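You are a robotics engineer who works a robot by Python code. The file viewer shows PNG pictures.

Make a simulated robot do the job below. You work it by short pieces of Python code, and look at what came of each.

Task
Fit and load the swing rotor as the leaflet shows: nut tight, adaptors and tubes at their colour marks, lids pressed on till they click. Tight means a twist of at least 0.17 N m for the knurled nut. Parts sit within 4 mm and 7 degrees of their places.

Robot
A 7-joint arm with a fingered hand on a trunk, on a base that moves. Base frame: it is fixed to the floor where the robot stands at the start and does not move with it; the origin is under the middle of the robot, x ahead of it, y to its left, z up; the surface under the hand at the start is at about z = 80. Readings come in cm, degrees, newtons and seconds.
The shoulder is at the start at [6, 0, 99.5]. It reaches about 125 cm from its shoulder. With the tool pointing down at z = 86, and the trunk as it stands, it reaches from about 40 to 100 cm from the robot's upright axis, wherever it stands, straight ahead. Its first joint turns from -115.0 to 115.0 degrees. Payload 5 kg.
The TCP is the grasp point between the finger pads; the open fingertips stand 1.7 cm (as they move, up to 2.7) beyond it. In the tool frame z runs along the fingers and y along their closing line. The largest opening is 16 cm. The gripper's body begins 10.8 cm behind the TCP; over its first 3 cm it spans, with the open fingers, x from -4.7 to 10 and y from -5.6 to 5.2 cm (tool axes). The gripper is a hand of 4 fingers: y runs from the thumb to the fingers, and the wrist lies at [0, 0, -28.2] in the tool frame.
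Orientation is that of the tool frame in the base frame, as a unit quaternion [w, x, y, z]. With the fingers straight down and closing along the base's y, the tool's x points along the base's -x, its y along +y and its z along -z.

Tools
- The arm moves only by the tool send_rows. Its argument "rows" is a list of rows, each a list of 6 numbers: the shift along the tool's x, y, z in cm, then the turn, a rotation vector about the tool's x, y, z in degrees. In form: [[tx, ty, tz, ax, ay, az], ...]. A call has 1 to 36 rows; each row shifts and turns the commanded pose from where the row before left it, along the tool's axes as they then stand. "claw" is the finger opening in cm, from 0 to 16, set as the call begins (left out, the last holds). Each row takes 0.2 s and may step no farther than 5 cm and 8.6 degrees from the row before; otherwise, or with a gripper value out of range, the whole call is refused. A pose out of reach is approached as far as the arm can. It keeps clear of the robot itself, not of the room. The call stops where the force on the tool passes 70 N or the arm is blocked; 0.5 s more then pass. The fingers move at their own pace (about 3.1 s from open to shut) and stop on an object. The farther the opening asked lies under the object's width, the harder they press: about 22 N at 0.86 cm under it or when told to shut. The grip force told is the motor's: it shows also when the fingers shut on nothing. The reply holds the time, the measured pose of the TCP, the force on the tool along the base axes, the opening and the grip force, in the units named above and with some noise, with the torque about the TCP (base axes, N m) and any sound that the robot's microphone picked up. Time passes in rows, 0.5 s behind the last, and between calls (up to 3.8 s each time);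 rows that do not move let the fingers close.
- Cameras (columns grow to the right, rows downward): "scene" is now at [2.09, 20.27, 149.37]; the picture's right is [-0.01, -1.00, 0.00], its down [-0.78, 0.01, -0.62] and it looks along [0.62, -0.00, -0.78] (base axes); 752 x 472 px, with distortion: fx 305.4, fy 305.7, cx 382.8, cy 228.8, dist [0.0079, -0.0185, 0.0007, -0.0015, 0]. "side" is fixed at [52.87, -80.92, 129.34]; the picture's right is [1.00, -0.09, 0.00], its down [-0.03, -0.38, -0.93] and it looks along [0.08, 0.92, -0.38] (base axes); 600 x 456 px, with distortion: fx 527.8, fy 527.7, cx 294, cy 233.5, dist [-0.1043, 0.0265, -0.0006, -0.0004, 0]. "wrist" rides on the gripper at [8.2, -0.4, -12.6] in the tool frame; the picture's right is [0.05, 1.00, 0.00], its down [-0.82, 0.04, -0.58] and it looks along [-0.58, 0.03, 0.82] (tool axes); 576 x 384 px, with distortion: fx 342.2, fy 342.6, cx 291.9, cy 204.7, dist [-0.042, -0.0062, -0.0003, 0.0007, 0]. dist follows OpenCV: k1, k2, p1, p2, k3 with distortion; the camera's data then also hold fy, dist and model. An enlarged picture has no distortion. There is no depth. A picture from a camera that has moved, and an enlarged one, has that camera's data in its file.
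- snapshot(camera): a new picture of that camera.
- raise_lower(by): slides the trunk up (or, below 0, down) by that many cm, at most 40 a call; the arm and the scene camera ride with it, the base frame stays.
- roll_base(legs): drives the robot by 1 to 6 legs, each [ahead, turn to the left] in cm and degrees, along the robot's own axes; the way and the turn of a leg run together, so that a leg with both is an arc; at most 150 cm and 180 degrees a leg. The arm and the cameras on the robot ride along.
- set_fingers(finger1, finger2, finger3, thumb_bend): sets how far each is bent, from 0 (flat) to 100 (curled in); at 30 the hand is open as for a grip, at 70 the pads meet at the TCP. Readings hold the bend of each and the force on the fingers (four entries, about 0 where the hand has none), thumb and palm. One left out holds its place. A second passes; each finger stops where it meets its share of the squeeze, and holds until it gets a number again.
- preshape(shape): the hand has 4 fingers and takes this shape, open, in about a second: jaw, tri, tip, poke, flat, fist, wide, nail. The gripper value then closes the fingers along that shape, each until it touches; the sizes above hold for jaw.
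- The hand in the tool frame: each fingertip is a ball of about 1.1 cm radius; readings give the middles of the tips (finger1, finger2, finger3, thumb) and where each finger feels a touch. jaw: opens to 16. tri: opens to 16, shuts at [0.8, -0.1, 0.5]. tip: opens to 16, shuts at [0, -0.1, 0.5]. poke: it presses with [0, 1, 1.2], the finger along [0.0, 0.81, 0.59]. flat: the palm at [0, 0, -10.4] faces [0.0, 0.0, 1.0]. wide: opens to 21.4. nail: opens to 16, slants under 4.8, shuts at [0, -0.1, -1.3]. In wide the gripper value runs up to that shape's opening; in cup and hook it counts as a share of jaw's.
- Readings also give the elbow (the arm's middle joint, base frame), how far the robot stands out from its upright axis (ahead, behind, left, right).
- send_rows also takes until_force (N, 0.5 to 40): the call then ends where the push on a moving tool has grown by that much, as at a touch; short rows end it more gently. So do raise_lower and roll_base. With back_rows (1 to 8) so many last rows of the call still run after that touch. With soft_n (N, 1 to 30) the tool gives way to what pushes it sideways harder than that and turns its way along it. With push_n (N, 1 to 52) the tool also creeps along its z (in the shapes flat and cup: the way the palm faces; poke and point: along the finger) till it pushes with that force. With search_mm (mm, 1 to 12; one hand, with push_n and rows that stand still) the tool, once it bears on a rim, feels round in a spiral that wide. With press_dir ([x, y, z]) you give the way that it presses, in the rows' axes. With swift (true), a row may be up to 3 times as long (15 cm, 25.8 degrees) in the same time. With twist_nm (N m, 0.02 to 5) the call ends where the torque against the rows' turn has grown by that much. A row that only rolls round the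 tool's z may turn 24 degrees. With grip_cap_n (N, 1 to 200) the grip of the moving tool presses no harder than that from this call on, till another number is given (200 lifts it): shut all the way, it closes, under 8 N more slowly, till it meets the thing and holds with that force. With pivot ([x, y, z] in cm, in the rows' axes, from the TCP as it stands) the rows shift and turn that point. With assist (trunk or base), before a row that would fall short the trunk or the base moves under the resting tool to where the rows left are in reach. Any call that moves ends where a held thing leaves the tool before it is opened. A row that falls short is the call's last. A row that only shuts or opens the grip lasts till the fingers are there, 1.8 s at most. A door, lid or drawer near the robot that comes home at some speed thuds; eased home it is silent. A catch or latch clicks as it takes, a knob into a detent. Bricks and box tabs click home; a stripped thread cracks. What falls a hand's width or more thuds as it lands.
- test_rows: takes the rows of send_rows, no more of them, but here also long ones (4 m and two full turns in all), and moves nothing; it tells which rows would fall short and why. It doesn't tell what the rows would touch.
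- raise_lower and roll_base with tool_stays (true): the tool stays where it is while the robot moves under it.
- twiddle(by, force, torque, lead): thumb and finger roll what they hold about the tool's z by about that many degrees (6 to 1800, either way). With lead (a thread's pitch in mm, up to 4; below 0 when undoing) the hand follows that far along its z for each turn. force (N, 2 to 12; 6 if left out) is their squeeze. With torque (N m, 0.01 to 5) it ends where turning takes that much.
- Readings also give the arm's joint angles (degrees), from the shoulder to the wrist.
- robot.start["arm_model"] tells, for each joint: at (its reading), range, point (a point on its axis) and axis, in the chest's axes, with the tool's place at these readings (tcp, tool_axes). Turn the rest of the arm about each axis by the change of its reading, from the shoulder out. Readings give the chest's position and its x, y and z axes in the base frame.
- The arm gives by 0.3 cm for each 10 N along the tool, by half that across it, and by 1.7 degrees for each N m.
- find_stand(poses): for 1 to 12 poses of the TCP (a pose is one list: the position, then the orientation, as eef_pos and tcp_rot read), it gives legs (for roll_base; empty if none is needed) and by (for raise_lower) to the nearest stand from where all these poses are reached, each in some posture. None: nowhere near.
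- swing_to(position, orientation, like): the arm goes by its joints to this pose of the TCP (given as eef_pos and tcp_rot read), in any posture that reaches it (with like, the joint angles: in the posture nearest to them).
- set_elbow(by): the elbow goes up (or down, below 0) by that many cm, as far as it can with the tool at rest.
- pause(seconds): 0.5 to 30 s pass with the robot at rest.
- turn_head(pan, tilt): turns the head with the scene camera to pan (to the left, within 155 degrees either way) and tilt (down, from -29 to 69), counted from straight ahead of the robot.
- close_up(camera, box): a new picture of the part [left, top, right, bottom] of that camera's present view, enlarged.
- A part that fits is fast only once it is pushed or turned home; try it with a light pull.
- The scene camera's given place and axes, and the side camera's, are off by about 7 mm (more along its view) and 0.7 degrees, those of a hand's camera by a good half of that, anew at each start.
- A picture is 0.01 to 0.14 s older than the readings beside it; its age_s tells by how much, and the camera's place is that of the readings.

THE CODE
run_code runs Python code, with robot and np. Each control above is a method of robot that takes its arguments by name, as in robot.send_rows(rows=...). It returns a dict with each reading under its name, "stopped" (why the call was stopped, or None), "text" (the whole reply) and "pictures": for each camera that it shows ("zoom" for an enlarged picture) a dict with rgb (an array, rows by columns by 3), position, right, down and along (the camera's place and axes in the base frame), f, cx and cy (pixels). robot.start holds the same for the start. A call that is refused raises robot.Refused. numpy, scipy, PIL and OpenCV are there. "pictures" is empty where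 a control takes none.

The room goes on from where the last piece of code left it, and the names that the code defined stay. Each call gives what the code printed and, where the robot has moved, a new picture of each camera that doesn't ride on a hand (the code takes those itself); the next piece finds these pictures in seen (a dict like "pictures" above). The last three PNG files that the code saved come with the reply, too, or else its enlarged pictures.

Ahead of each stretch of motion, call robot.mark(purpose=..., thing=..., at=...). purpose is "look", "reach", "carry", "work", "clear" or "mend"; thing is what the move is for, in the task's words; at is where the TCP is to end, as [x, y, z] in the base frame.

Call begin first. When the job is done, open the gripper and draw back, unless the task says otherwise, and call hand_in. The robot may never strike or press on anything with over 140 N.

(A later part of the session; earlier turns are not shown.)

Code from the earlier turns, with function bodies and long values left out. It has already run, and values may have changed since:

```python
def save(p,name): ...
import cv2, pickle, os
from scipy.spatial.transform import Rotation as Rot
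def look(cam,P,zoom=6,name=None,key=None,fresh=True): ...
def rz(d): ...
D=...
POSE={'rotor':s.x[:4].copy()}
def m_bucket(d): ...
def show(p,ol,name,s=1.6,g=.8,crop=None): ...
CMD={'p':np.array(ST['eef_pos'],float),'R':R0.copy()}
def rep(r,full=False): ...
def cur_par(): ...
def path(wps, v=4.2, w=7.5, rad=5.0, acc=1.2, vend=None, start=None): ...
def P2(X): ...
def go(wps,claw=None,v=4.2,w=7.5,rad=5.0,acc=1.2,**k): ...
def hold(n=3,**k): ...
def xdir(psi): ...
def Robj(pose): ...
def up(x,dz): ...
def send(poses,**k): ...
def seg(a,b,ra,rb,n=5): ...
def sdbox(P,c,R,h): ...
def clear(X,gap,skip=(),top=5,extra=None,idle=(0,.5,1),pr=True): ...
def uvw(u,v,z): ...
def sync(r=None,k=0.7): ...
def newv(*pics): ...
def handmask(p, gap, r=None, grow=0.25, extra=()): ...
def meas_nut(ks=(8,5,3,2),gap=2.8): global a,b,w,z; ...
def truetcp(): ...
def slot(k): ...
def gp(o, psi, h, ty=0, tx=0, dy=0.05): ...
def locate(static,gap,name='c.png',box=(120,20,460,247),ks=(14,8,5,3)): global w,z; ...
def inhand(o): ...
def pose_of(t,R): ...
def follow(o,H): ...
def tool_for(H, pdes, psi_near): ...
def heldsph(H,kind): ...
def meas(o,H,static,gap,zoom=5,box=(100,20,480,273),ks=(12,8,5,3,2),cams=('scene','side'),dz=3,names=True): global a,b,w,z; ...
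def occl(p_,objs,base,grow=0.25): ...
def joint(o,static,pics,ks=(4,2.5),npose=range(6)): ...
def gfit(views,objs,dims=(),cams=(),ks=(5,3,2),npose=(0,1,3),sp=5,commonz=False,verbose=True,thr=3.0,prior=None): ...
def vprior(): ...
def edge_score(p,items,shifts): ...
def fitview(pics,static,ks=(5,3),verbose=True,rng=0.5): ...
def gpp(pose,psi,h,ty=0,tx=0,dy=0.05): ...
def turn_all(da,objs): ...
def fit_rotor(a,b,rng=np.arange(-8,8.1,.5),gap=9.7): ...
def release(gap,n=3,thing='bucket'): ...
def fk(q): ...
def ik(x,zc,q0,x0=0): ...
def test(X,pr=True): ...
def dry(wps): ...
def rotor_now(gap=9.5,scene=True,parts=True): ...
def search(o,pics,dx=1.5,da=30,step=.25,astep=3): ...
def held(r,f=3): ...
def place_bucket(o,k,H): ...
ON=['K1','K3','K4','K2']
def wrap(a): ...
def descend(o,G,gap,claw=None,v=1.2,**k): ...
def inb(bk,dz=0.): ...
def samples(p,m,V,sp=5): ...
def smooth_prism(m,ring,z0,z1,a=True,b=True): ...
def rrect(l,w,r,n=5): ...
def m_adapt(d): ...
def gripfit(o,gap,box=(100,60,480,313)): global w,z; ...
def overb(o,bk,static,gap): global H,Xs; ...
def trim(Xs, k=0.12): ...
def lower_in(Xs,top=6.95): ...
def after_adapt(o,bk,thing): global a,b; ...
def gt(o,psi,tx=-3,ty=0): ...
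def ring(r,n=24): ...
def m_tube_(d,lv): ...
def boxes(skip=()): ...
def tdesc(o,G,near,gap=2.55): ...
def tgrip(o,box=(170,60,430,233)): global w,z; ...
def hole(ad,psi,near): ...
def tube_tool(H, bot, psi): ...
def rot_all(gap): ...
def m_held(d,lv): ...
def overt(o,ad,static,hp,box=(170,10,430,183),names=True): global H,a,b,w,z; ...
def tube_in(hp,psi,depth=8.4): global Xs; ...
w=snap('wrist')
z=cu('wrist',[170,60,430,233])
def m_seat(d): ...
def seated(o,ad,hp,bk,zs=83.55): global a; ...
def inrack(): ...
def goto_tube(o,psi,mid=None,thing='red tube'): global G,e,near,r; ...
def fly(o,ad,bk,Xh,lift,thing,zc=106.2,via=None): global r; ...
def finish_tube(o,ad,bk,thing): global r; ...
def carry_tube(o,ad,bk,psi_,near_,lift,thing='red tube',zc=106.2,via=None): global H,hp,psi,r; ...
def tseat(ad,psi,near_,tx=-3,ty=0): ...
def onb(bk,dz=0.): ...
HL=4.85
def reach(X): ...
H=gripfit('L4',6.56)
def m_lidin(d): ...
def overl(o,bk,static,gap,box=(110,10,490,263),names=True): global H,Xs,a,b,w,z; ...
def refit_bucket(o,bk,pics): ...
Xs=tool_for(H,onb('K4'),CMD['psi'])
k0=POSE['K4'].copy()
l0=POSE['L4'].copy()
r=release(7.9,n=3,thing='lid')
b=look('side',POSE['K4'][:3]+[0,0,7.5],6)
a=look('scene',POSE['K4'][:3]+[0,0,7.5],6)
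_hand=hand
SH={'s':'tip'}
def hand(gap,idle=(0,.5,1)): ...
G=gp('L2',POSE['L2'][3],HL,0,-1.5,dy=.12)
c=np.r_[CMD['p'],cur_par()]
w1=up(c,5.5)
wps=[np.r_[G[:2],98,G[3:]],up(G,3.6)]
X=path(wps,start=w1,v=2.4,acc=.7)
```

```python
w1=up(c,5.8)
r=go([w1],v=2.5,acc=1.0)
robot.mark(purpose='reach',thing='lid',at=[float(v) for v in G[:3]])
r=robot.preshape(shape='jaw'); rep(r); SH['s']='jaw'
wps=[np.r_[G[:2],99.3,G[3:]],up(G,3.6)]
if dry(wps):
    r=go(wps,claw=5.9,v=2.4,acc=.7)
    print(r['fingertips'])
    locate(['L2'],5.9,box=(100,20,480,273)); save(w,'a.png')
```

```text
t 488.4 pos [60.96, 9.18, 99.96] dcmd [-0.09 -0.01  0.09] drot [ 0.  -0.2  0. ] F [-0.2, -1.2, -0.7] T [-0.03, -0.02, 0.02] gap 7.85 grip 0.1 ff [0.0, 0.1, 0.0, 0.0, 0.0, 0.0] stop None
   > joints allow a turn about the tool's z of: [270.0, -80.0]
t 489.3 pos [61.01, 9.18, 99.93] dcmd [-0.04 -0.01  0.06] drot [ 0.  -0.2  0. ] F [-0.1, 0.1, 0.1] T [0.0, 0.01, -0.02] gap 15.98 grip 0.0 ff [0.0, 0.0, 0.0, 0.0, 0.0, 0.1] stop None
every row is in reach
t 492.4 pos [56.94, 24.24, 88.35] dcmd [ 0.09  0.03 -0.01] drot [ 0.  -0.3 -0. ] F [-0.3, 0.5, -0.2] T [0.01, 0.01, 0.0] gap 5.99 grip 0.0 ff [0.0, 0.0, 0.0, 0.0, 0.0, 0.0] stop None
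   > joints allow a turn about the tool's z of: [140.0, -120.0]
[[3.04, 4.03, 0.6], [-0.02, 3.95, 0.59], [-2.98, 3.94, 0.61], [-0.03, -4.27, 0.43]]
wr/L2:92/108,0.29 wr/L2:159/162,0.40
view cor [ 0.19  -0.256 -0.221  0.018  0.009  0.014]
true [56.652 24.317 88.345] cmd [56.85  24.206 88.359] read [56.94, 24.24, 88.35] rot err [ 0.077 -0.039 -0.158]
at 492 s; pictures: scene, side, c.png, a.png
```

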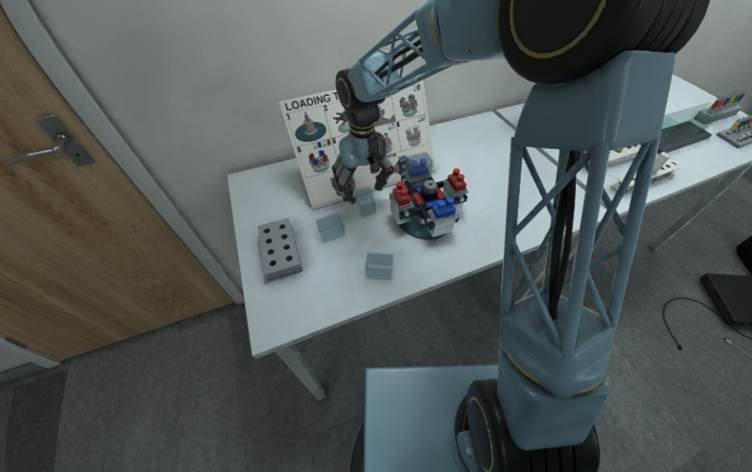

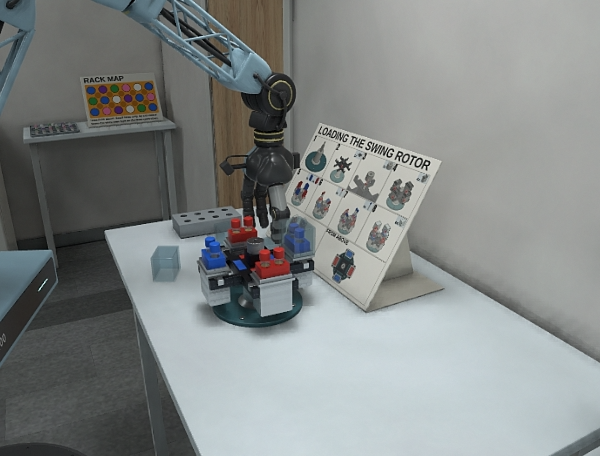

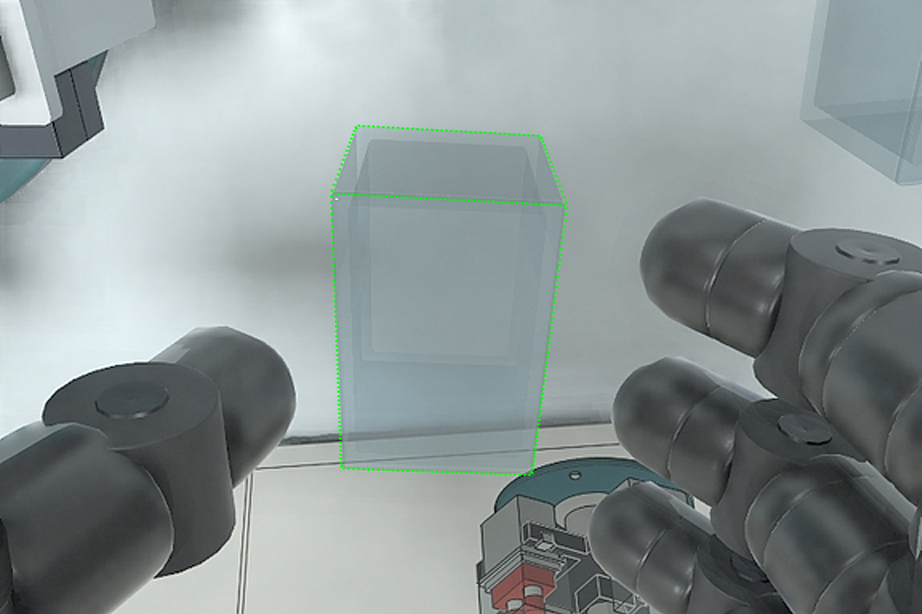

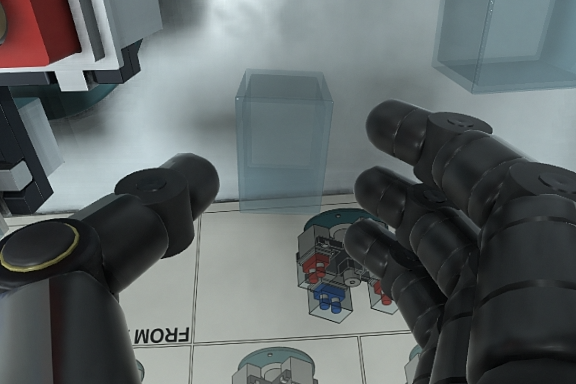

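```python
r,e=descend('L2',trim(G),5.9,v=1.0)
```

```text
t 494.4 pos [56.96, 24.09, 84.93] dcmd [ 0.21 -0.17  0.17] drot [ 0.  -0.3 -0. ] F [0.2, 0.5, -1.1] T [0.03, -0.01, 0.02] gap 5.97 grip 0.0 ff [0.1, 0.1, 0.0, 0.0, 0.0, 0.0] stop None
   > joints allow a turn about the tool's z of: [130.0, -120.0]
wr/L2:126/130,0.39 wr/L2:195/195,0.55
view cor [ 0.09  -0.241 -0.157  0.01  -0.005  0.023]
true [56.738 24.217 84.789] cmd [56.751 24.262 84.759] read [56.96, 24.09, 84.93] rot err [ 0.097 -0.167 -0.142]
err lateral/along/up [ 0.024 -0.039  0.03 ]
at 494 s; pictures: scene, side, c.png
```

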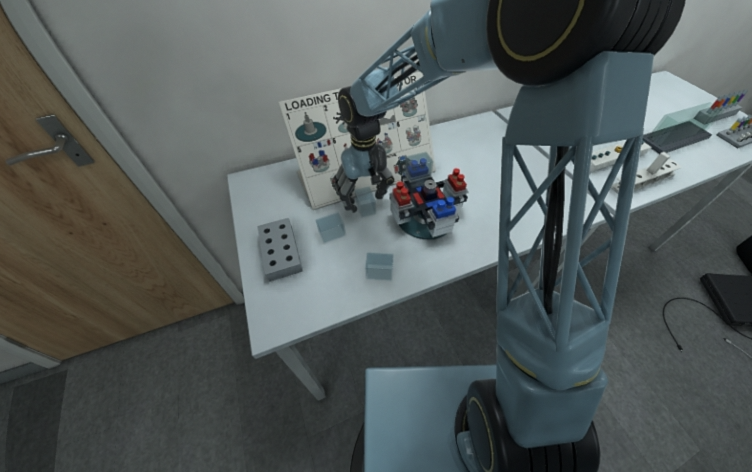

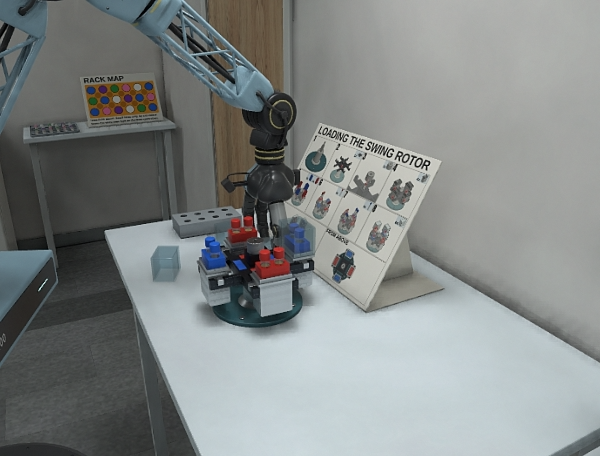

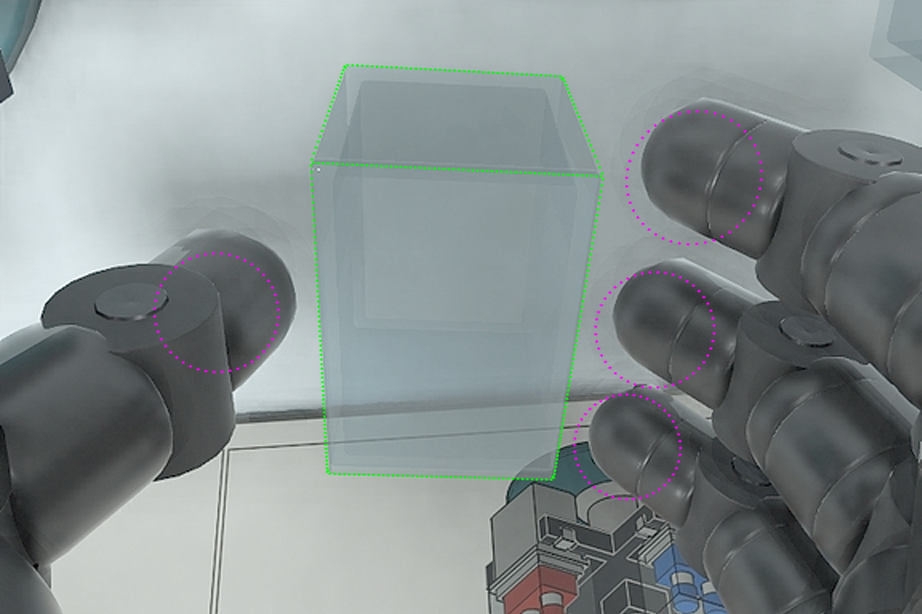

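```python
r=hold(2,claw=3.7,grip_cap_n=9)
def heldj(r): return r['stopped'] is None and sum(r['finger forces'][:3])>3 and r['finger forces'][4]>3
print(heldj(r))
H=gripfit('L2',4.6)
pics=rotor_now(4.6); gfit([(p_,['K3']) for p_ in pics],['K3'],ks=(3,2.5),npose=(0,1,3))
Xs=tool_for(H,onb('K3'),18.6); print(Xs)
CMD['p']=np.array(r['eef_pos'],float); c=np.r_[CMD['p'],cur_par()]
wps=[up(c,18),up(Xs,9.5),up(Xs,3.1)]; RAD=[4,3]
X=path(wps,rad=RAD,acc=.8); print(np.round(X[-8:,:3]-Xs[:3],2)); ok=test(np.r_[X,[Xs]]); c1=clear(X[2:-4],4.6,skip=['L2'],extra=heldsph(H,'lid')); c2=clear(Xs,5.6,skip=['L2'])
```

```text
t 496.2 pos [56.96, 24.07, 84.92] dcmd [ 0.22 -0.15  0.13] drot [ 0.  -0.3 -0. ] F [0.5, 0.6, 0.8] T [-0.01, 0.03, 0.01] gap 4.26 grip 9.1 ff [2.9, 2.4, 3.1, 0.0, 8.5, 0.0] stop None
   > mean force: [-0.26, -0.03, 0.02]
   > touch: [[2.97, 2.29, 0.68], [-0.08, 2.33, 0.59], [-2.97, 2.34, 0.59], [-0.01, -2.27, 0.37]]
   > joints allow a turn about the tool's z of: [130.0, -120.0]
True
wr/L2:132/135,0.15
L2 [56.817 24.249 79.994 15.927  0.098 -0.53 ]
in hand [-0.083 -0.101  4.788]
si/rotor:612/914,0.54 sc/rotor:848/1287,0.50
rotor [53.411  6.657 86.746 18.597 -0.028  0.032]
si/K3:186/262,0.55 sc/K3:278/399,0.50
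K3 [50.99  14.287 82.931 18.714  0.063  0.041]
[50.962 14.248 94.217 18.533 -1.549  0.536]
[[4.81 7.88 8.61]
 [2.9  4.76 9.11]
 [1.26 2.06 9.3 ]
 [0.15 0.25 8.04]
 [0.   0.   6.02]
 [0.   0.   4.5 ]
 [0.   0.   3.53]
 [0.   0.   3.1 ]]
every row is in reach
[(3.3, 'R2', 'held', 7), (3.36, 'R5', 'held', 7), (3.55, 'L4', 'th', 0), (3.59, 'rotor', 'ttip', 0), (3.8, 'K3', 'th', 0)]
[(0.81, 'nut', 'ttip', 0), (1.91, 'AR1', 'ftip', 0), (1.93, 'R2', 'ftip', 0), (2.01, 'R5', 'ftip', 0), (2.03, 'rotor', 'tnail', 0)]
at 496 s; pictures: scene, side, c.png
```

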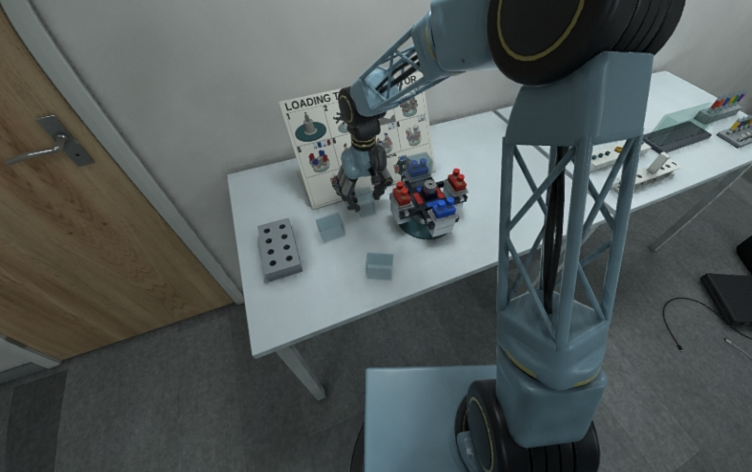

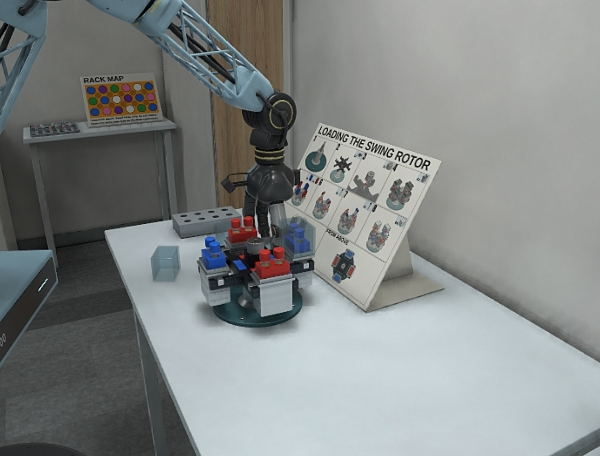

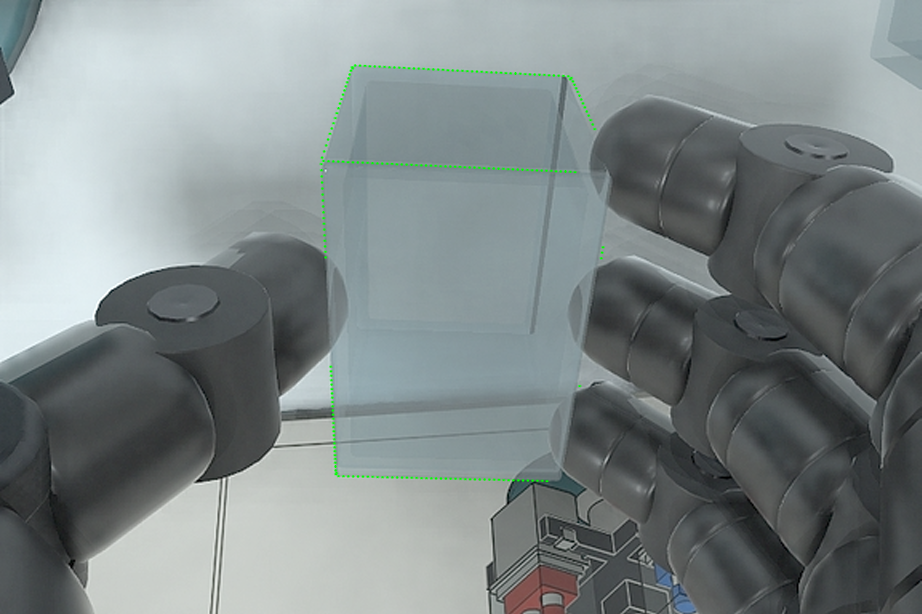

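```python
Xs[5]=0.2
wps=[up(c,18),up(Xs,9.5),up(Xs,3.1)]
def bucket_now(o,bk):
    global Xs
    refit_bucket(o,bk,[z,b,a]); Xs=tool_for(H,onb(bk),CMD['psi']); print('off',POSE[o][:4]-onb(bk)[:4],'tilt',POSE[o][4:])
if ok and heldj(r):
    robot.mark(purpose='carry',thing='lid',at=[float(v) for v in Xs[:3]])
    r=go(wps,rad=RAD,acc=.8)
    if heldj(r): overl('L2','K3',['rotor','AB2','nut','K3'],4.6); bucket_now('L2','K3')
```

```text
t 499.3 pos [50.89, 14.31, 97.16] dcmd [-0.07  0.06 -0.16] drot [ 0.  -0.1 -0.1] F [0.0, 0.1, -0.7] T [-0.02, -0.02, 0.0] gap 4.26 grip 8.9 ff [2.9, 2.5, 2.9, 0.1, 8.3, 0.0] stop None
   > touch: [[3.04, 2.28, 0.55], [0.04, 2.29, 0.51], [-2.99, 2.32, 0.56], [0.04, -2.29, 0.4]]
   > joints allow a turn about the tool's z of: [260.0, -80.0]
wr/rotor:513/599,0.35 wr/AB2:20/20,0.13 wr/nut:52/54,0.34 wr/K3:55/64,0.59 wr/rotor:528/588,0.34 wr/AB2:0/0,0.00 wr/nut:71/72,0.90 wr/K3:82/99,0.41
view cor [ 0.107 -0.122 -0.144 -0.013 -0.001  0.016]
true [50.872 14.316 97.209] cmd [50.962 14.248 97.317]
wr/L2:130/139,0.45 sc/L2:89/107,1.25 si/L2:104/142,0.64
L2 [50.935 14.367 92.364 18.131  0.122 -0.36 ]
pred [50.926 14.364 92.42  18.709  0.107 -0.319]
wr/L2:90/93,0.37 wr/rotor:530/615,0.36 wr/AB2:19/19,0.16 wr/nut:52/54,0.37 wr/K3:68/77,0.41 wr/L2:133/140,0.37 wr/rotor:544/606,0.33 wr/AB2:0/0,0.00 wr/nut:70/71,0.91 wr/K3:104/121,0.37 si/L2:105/142,0.71 si/rotor:249/446,1.00 si/AB2:91/114,1.00 si/nut:68/75,0.38 si/K3:242/433,0.55 sc/L2:91/107,0.85 sc/rotor:683/1003,0.37 sc/AB2:97/147,0.39 sc/nut:58/58,0.53 sc/K3:256/294,0.30
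L2 [50.946 14.341 92.371 18.182 -0.128 -0.564]
{'v97': array([ 0.109, -0.134, -0.124, -0.016, -0.017, -0.001]), 'v97s': array([ 0.01 ,  0.01 ,  0.004, -0.01 ,  0.003,  0.003])}
now [50.875 14.316 97.186] [18.533 -1.549  0.2  ] Xs [50.967 14.251 94.243 19.059 -1.851  0.694] bucket [50.99  14.287 82.931 18.714  0.063  0.041]
wr/K3:102/121,0.38 si/K3:233/433,0.47 sc/K3:255/294,0.38
K3 [50.991 14.278 82.931 18.736  0.063  0.041]
off [-0.045  0.063  2.943 -0.554] tilt [-0.128 -0.564]
at 499 s; pictures: scene, side, b.png, c.png, a.png
```

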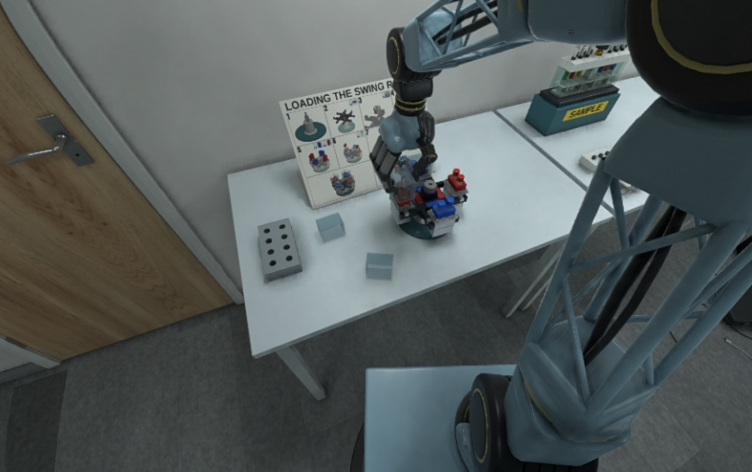

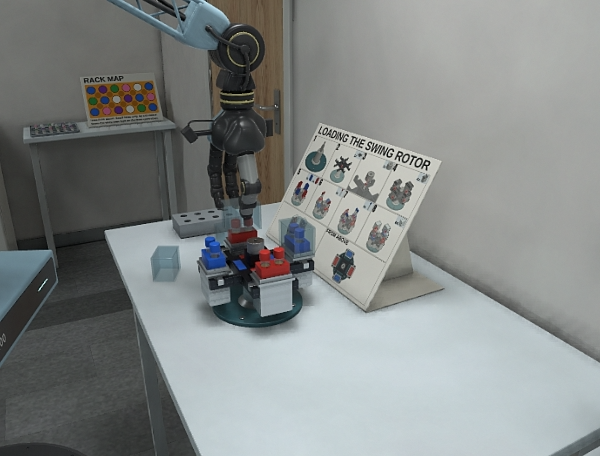

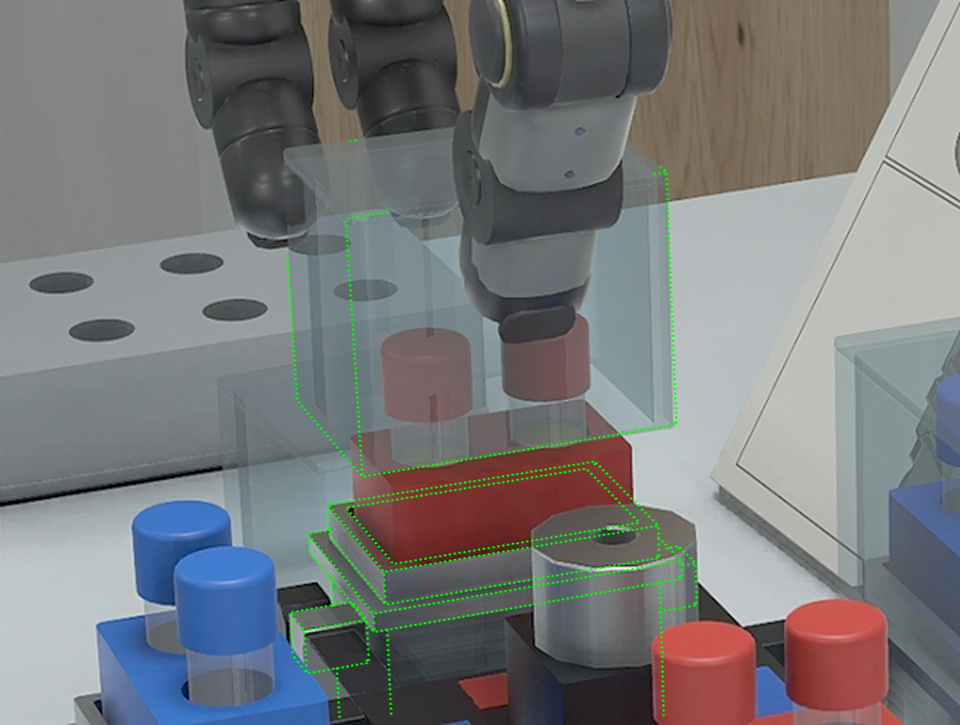

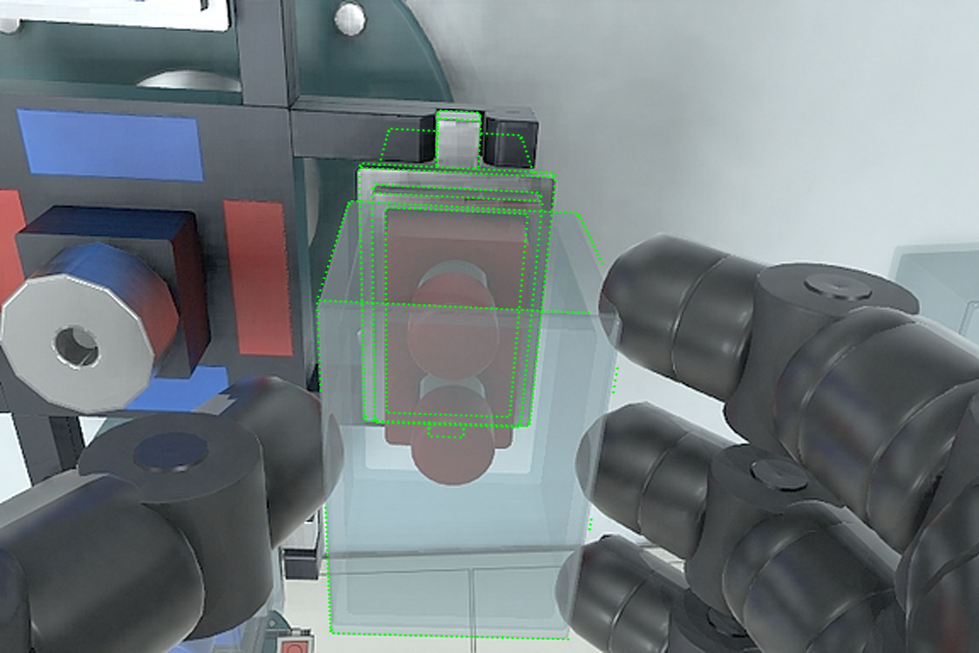

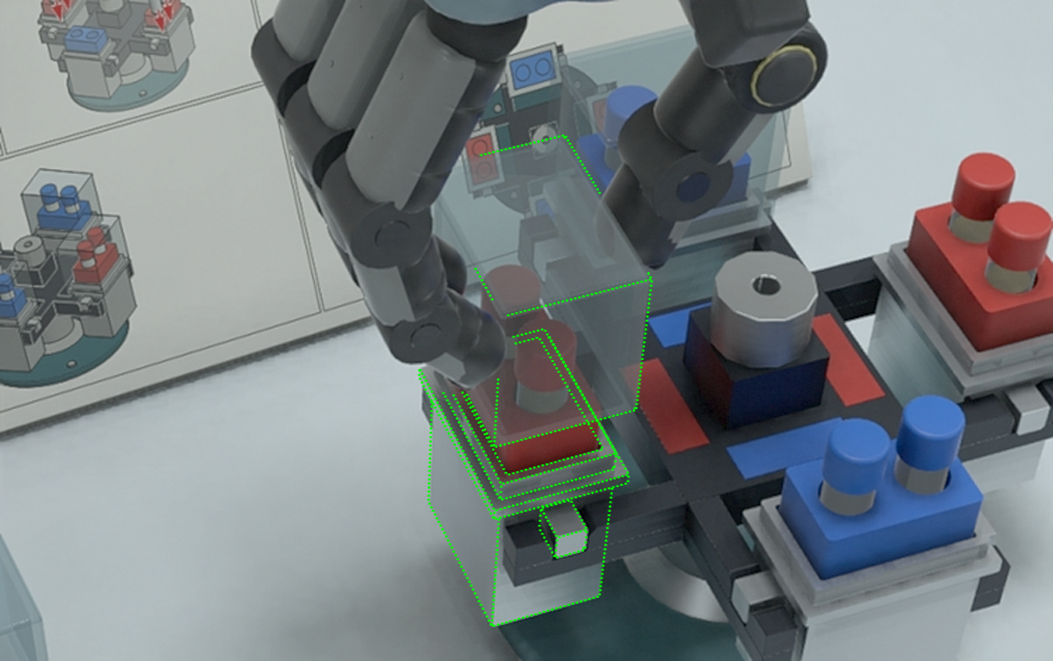

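```python
r=go([up(trim(Xs),2.5),up(trim(Xs),1.0)],v=.5,acc=.3,rad=.3,until_force=2.5)
overl('L2','K3',['rotor','AB2','nut','K3'],4.6); bucket_now('L2','K3')
```

```text
t 500.7 pos [50.91, 14.24, 95.31] dcmd [-0.01 -0.04  0.07] drot [-0.2 -0.2  0.4] F [0.9, -1.2, -0.9] T [0.02, -0.02, -0.01] gap 4.26 grip 9.1 ff [2.9, 2.4, 3.1, 0.1, 8.3, 0.0] stop None
   > touch: [[3.03, 2.3, 0.63], [0.06, 2.38, 0.55], [-2.95, 2.34, 0.61], [0.02, -2.34, 0.38]]
   > joints allow a turn about the tool's z of: [270.0, -80.0]
wr/rotor:543/630,0.34 wr/AB2:18/18,0.07 wr/nut:50/51,0.47 wr/K3:22/28,0.42 wr/rotor:491/562,0.29 wr/AB2:0/0,0.00 wr/nut:56/57,0.86 wr/K3:29/49,0.30
view cor [ 0.034 -0.071 -0.19  -0.015 -0.012 -0.007]
true [50.959 14.256 95.251] cmd [50.922 14.279 95.243]
wr/L2:120/140,0.33 sc/L2:98/109,0.82 si/L2:83/141,0.81
L2 [50.982 14.283 90.432 19.164 -0.144 -0.053]
pred [50.982 14.293 90.436 18.736  0.    -0.   ]
wr/L2:91/93,0.29 wr/rotor:565/652,0.35 wr/AB2:18/18,0.09 wr/nut:50/51,0.47 wr/K3:41/48,0.85 wr/L2:123/140,0.30 wr/rotor:522/588,0.33 wr/AB2:0/0,0.00 wr/nut:56/57,0.76 wr/K3:54/77,0.54 si/L2:86/141,0.70 si/rotor:400/786,0.91 si/AB2:117/145,1.00 si/nut:40/46,0.40 si/K3:175/287,0.54 sc/L2:99/109,0.99 sc/rotor:645/953,0.36 sc/AB2:96/197,0.41 sc/nut:58/58,0.56 sc/K3:164/184,0.51
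L2 [50.977 14.283 90.427 19.187 -0.117 -0.043]
{'v98': array([ 0.036, -0.082, -0.175, -0.017, -0.023, -0.028]), 'v98s': array([ 0.002,  0.005,  0.011, -0.008, -0.005,  0.003])}
now [50.959 14.257 95.233] [19.081 -1.851  0.694] Xs [50.977 14.241 94.233 18.631 -1.975  0.696] bucket [50.991 14.278 82.931 18.736  0.063  0.041]
wr/K3:56/79,0.72 si/K3:170/287,0.39 sc/K3:157/184,0.40
K3 [50.979 14.268 82.931 18.564  0.063  0.041]
off [-0.002  0.015  1.     0.623] tilt [-0.117 -0.043]
at 501 s; pictures: scene, side, b.png, c.png, a.png
```

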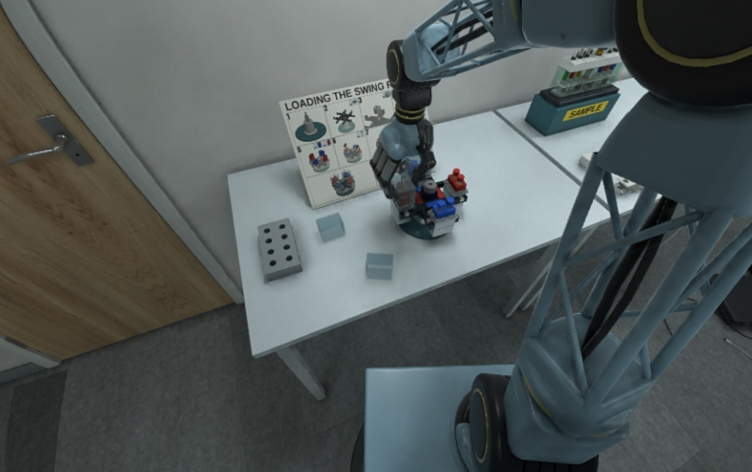

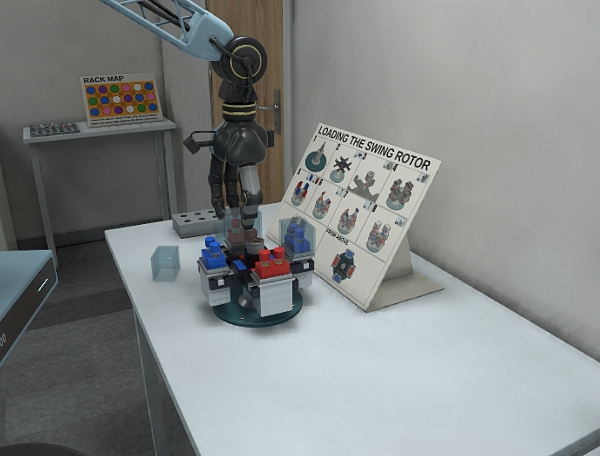

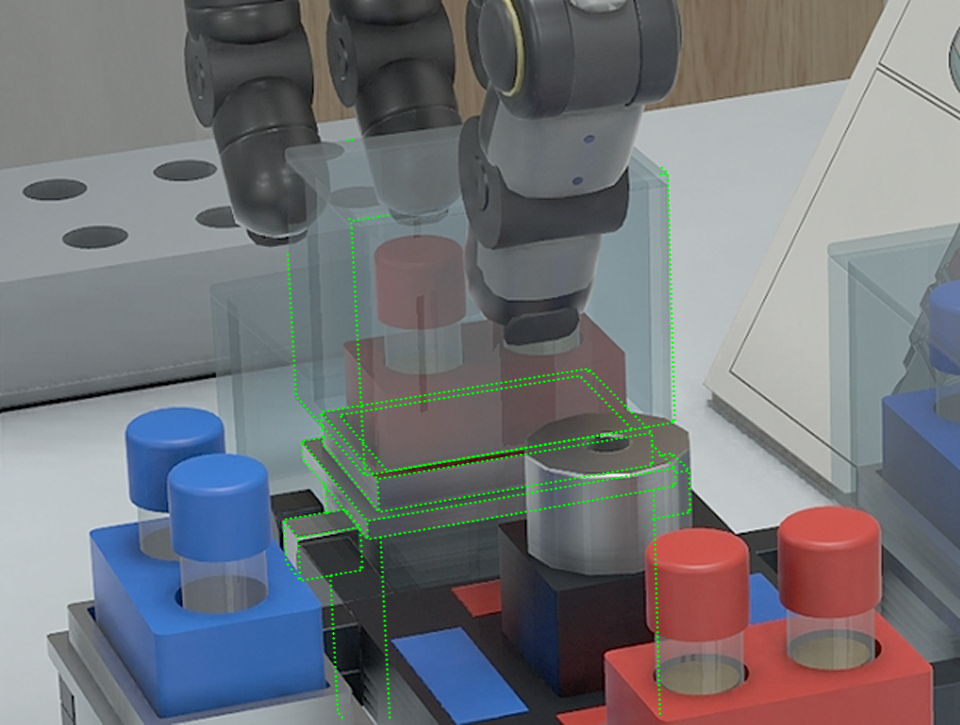

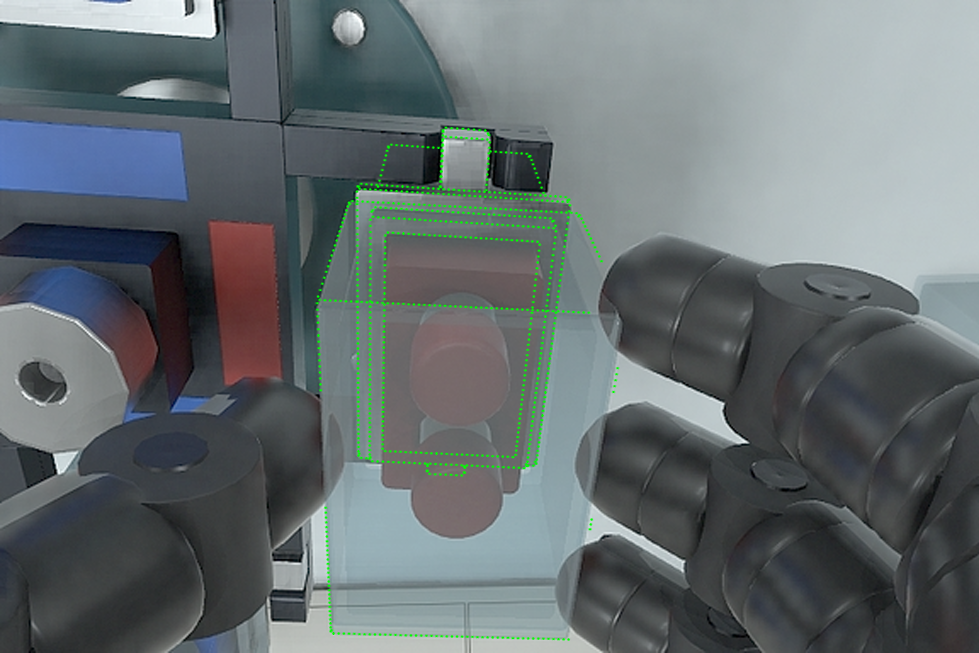

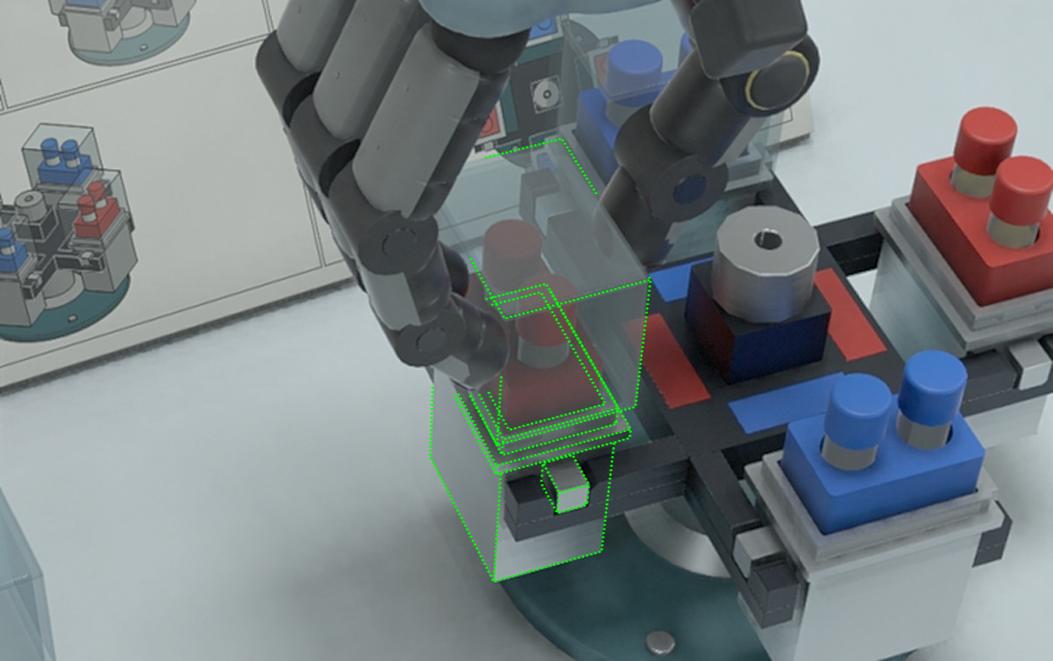

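```python
def press(o,bk,gap):
    global r
    X=Xs.copy(); X[3:]=(X[3:]+cur_par())/2
    robot.mark(purpose='work',thing='lid',at=[float(v) for v in X[:3]])
    r=go([up(X,0.85),up(X,-0.25)],v=.18,acc=.2,rad=.05,until_force=6)
    print('left',CMD['p'][2]-X[2],'heard',r.get('heard'))
    return 'snap' in r['text']
snapped=press('L2','K3',4.6)
overl('L2','K3',['rotor','AB2','nut','K3'],4.6); print('off',POSE['L2'][:4]-onb('K3')[:4])
```

```text
t 502.6 pos [51.06, 14.31, 94.64] dcmd [0.1  0.08 0.04] drot [ 0.3 -0.1 -0. ] F [-0.3, 0.4, 3.5] T [0.07, -0.01, -0.01] gap 4.24 grip 9.2 ff [3.1, 3.0, 3.3, 0.0, 9.0, 0.1] stop stopped in row 7: the force on the tool changed by as much as was asked; the commanded pose now lies on the row's line, as far along as the tool got
   > touch: [[3.07, 2.27, 0.67], [0.02, 2.32, 0.58], [-2.98, 2.26, 0.58], [-0.04, -2.3, 0.37]]
   > joints allow a turn about the tool's z of: [270.0, -80.0]
   > stopped in row 7: the force on the tool changed by as much as was asked; the commanded pose now lies on the row's line, as far along as the tool got
left 0.3657634309141997 heard None
wr/rotor:522/619,0.37 wr/AB2:25/25,0.05 wr/nut:50/52,0.33 wr/K3:20/29,1.21 wr/rotor:494/553,0.38 wr/AB2:0/0,0.00 wr/nut:49/49,0.63 wr/K3:31/48,0.91
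view cor [ 0.029 -0.07  -0.125 -0.005  0.03  -0.056]
true [51.007 14.299 94.663] cmd [50.965 14.232 94.598]
wr/L2:129/140,0.34 sc/L2:94/105,0.85 si/L2:85/142,0.57
L2 [51.074 14.43  89.89  18.547  1.288 -0.53 ]
pred [51.023 14.331 89.857 18.876 -0.059 -0.021]
wr/L2:92/94,0.29 wr/rotor:550/646,0.39 wr/AB2:25/25,0.07 wr/nut:51/52,0.35 wr/K3:40/52,1.42 wr/L2:133/139,0.33 wr/rotor:523/582,0.39 wr/AB2:0/0,0.00 wr/nut:48/48,0.57 wr/K3:61/82,1.19 si/L2:86/142,0.60 si/rotor:456/861,0.88 si/AB2:118/151,0.70 si/nut:28/33,0.41 si/K3:128/271,0.67 sc/L2:96/105,0.73 sc/rotor:640/940,0.39 sc/AB2:97/209,0.53 sc/nut:58/58,0.34 sc/K3:78/148,1.37
L2 [51.078 14.408 89.881 18.514  1.062 -0.603]
{'v99': array([ 0.03 , -0.08 , -0.111, -0.011,  0.02 , -0.072]), 'v99s': array([ 0.016,  0.001,  0.007, -0.008,  0.003, -0.004])}
now [51.008 14.299 94.646] [18.77  -1.913  0.695] Xs [50.959 14.247 94.194 18.8   -1.101  1.608] bucket [50.979 14.268 82.931 18.564  0.063  0.041]
off [ 0.099  0.14   0.454 -0.05 ]
at 503 s; pictures: scene, side, b.png, c.png, a.png
```

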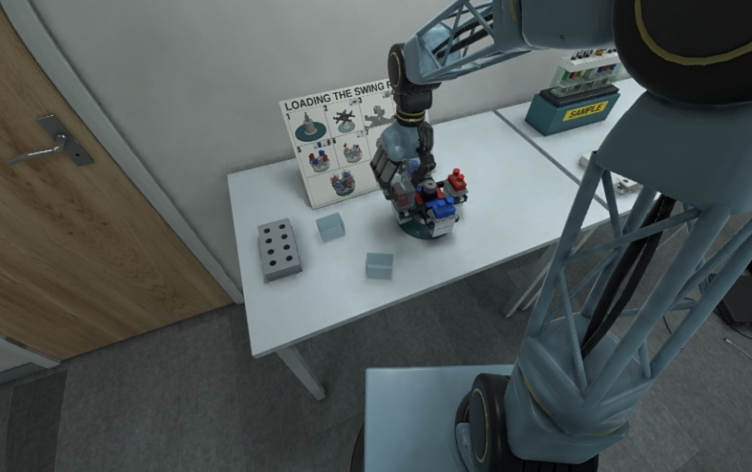

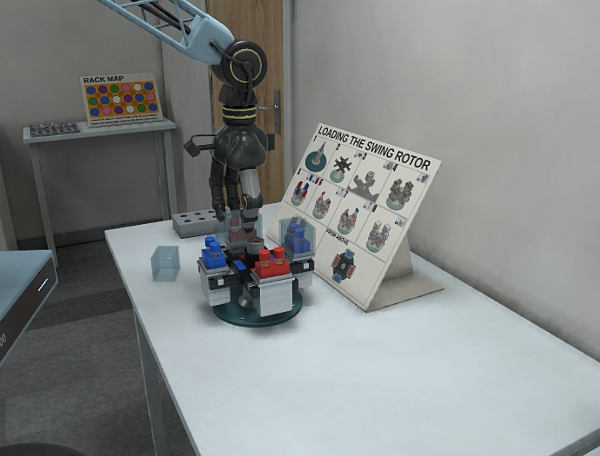

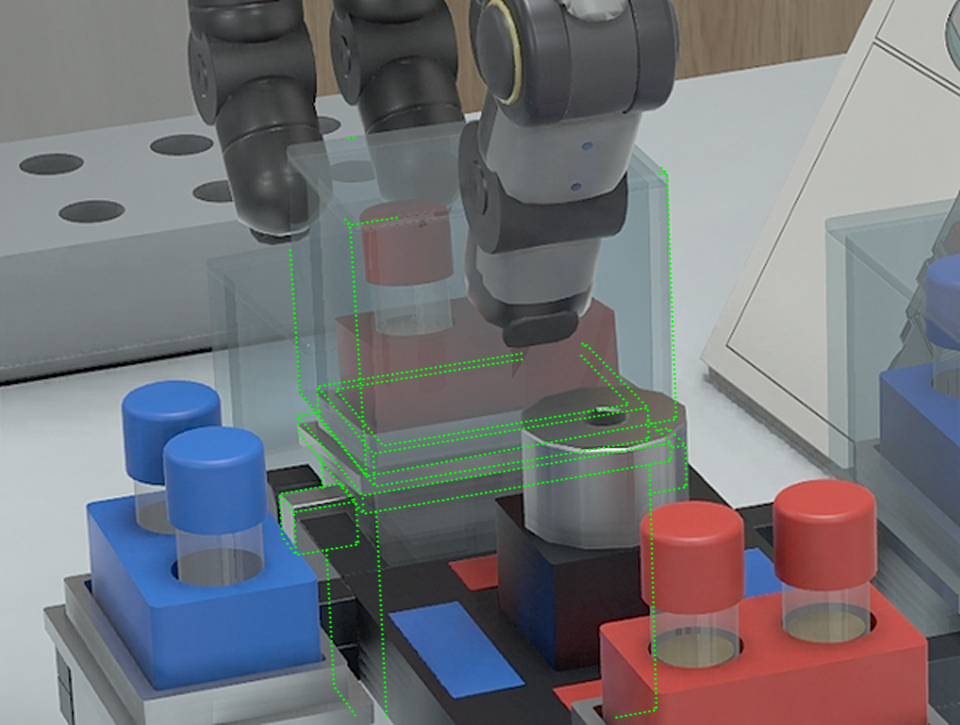

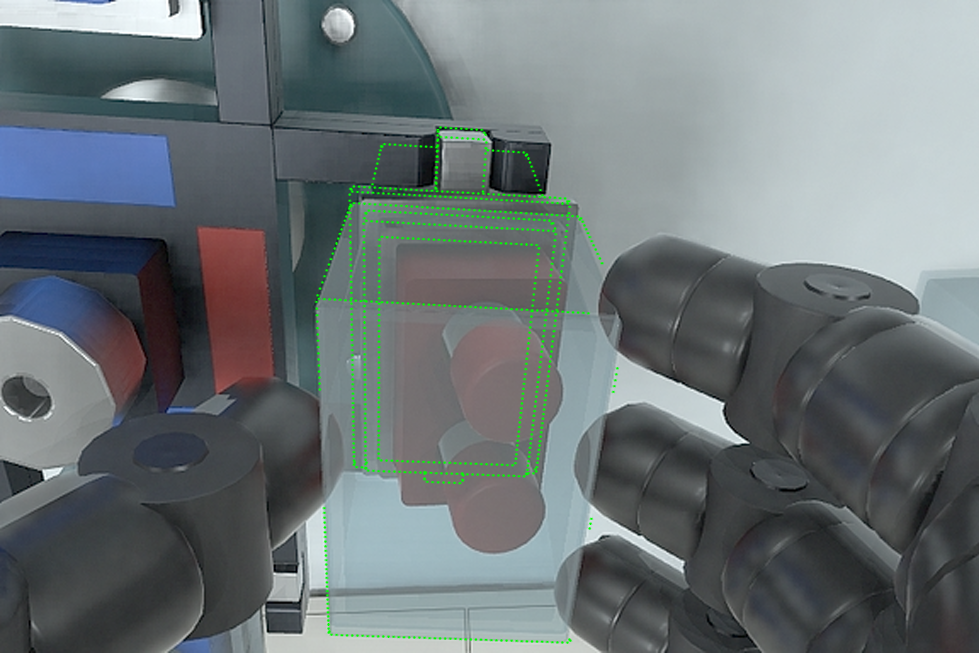

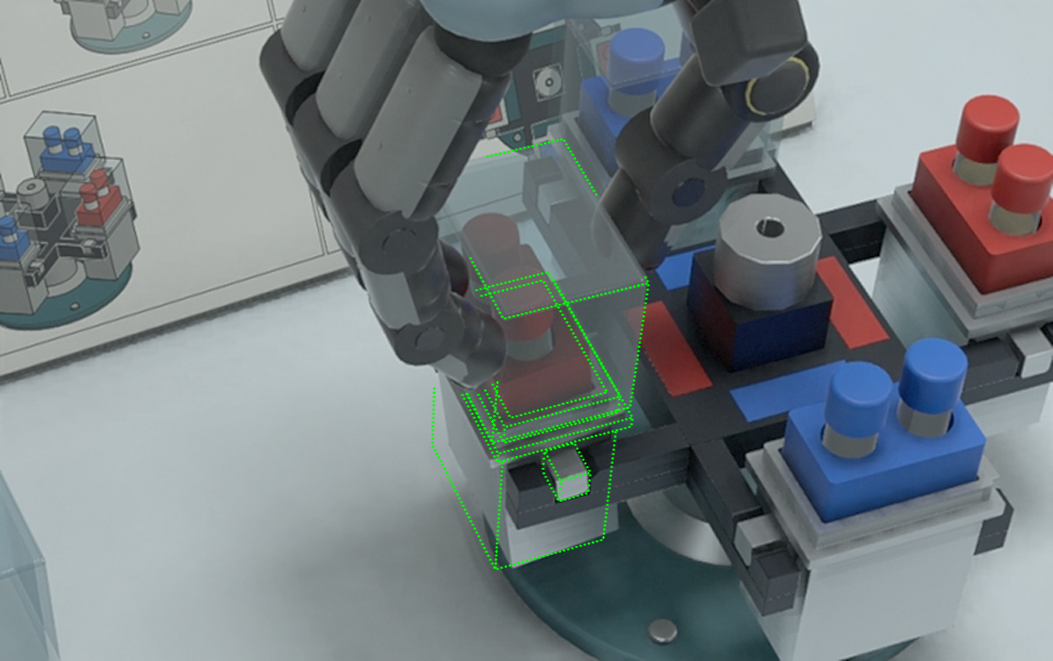

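```python
k3=POSE['K3'].copy()
def swung(p,t):
    R=Robj(p); piv=p[:3]+R@[0,0,4.65]; q=p.copy(); Rn=R@Rot.from_euler('x',t,degrees=True).as_matrix(); return pose_of(piv-Rn@[0,0,4.65],Rn)
sc=[]
for t in np.arange(-12,3,1.):
    sc.append((t,sum(edge_score(p_,[(m_bucket(D),swung(k3,t))],np.zeros((1,2)))[0] for p_ in(z,a,b))))
print(np.round(sc,1).tolist())
POSE['K3']=swung(k3,max(sc,key=lambda s:s[1])[0])
for p_ in(z,a,b): p_['mask']=p_.get('hm',p_['mask'])
gfit([(z,['K3']),(a,['K3']),(b,['K3'])],['K3'],ks=(4,2.5),npose=range(6))
Rk=Robj(POSE['K3']); rim=POSE['K3'][:3]+Rk@[0,0,D['b_h']]; print('rim centre',rim,'lid in bucket axes',rz(18.6).T@(POSE['L2'][:3]-rim))
show(z,['K3','L2'],'c.png',1.7,.65); show(a,['K3','L2'],'a.png',1.4,.65); show(b,['K3','L2'],'b.png',1.6,.65)
POSE['K3']=k3
```

```text
[[-12.0, 5.3], [-11.0, 5.6], [-10.0, 5.8], [-9.0, 6.2], [-8.0, 6.6], [-7.0, 6.6], [-6.0, 6.2], [-5.0, 5.8], [-4.0, 5.5], [-3.0, 5.2], [-2.0, 5.2], [-1.0, 5.3], [0.0, 5.3], [1.0, 5.2], [2.0, 5.0]]
wr/K3:264/472,0.46 sc/K3:234/315,0.40 si/K3:247/461,0.43
K3 [51.21  13.664 82.993 18.398 -7.285 -2.284]
rim centre [50.924 14.577 90.137] lid in bucket axes [ 0.093 -0.21  -0.256]
at 503 s; pictures: c.png, a.png, b.png
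```

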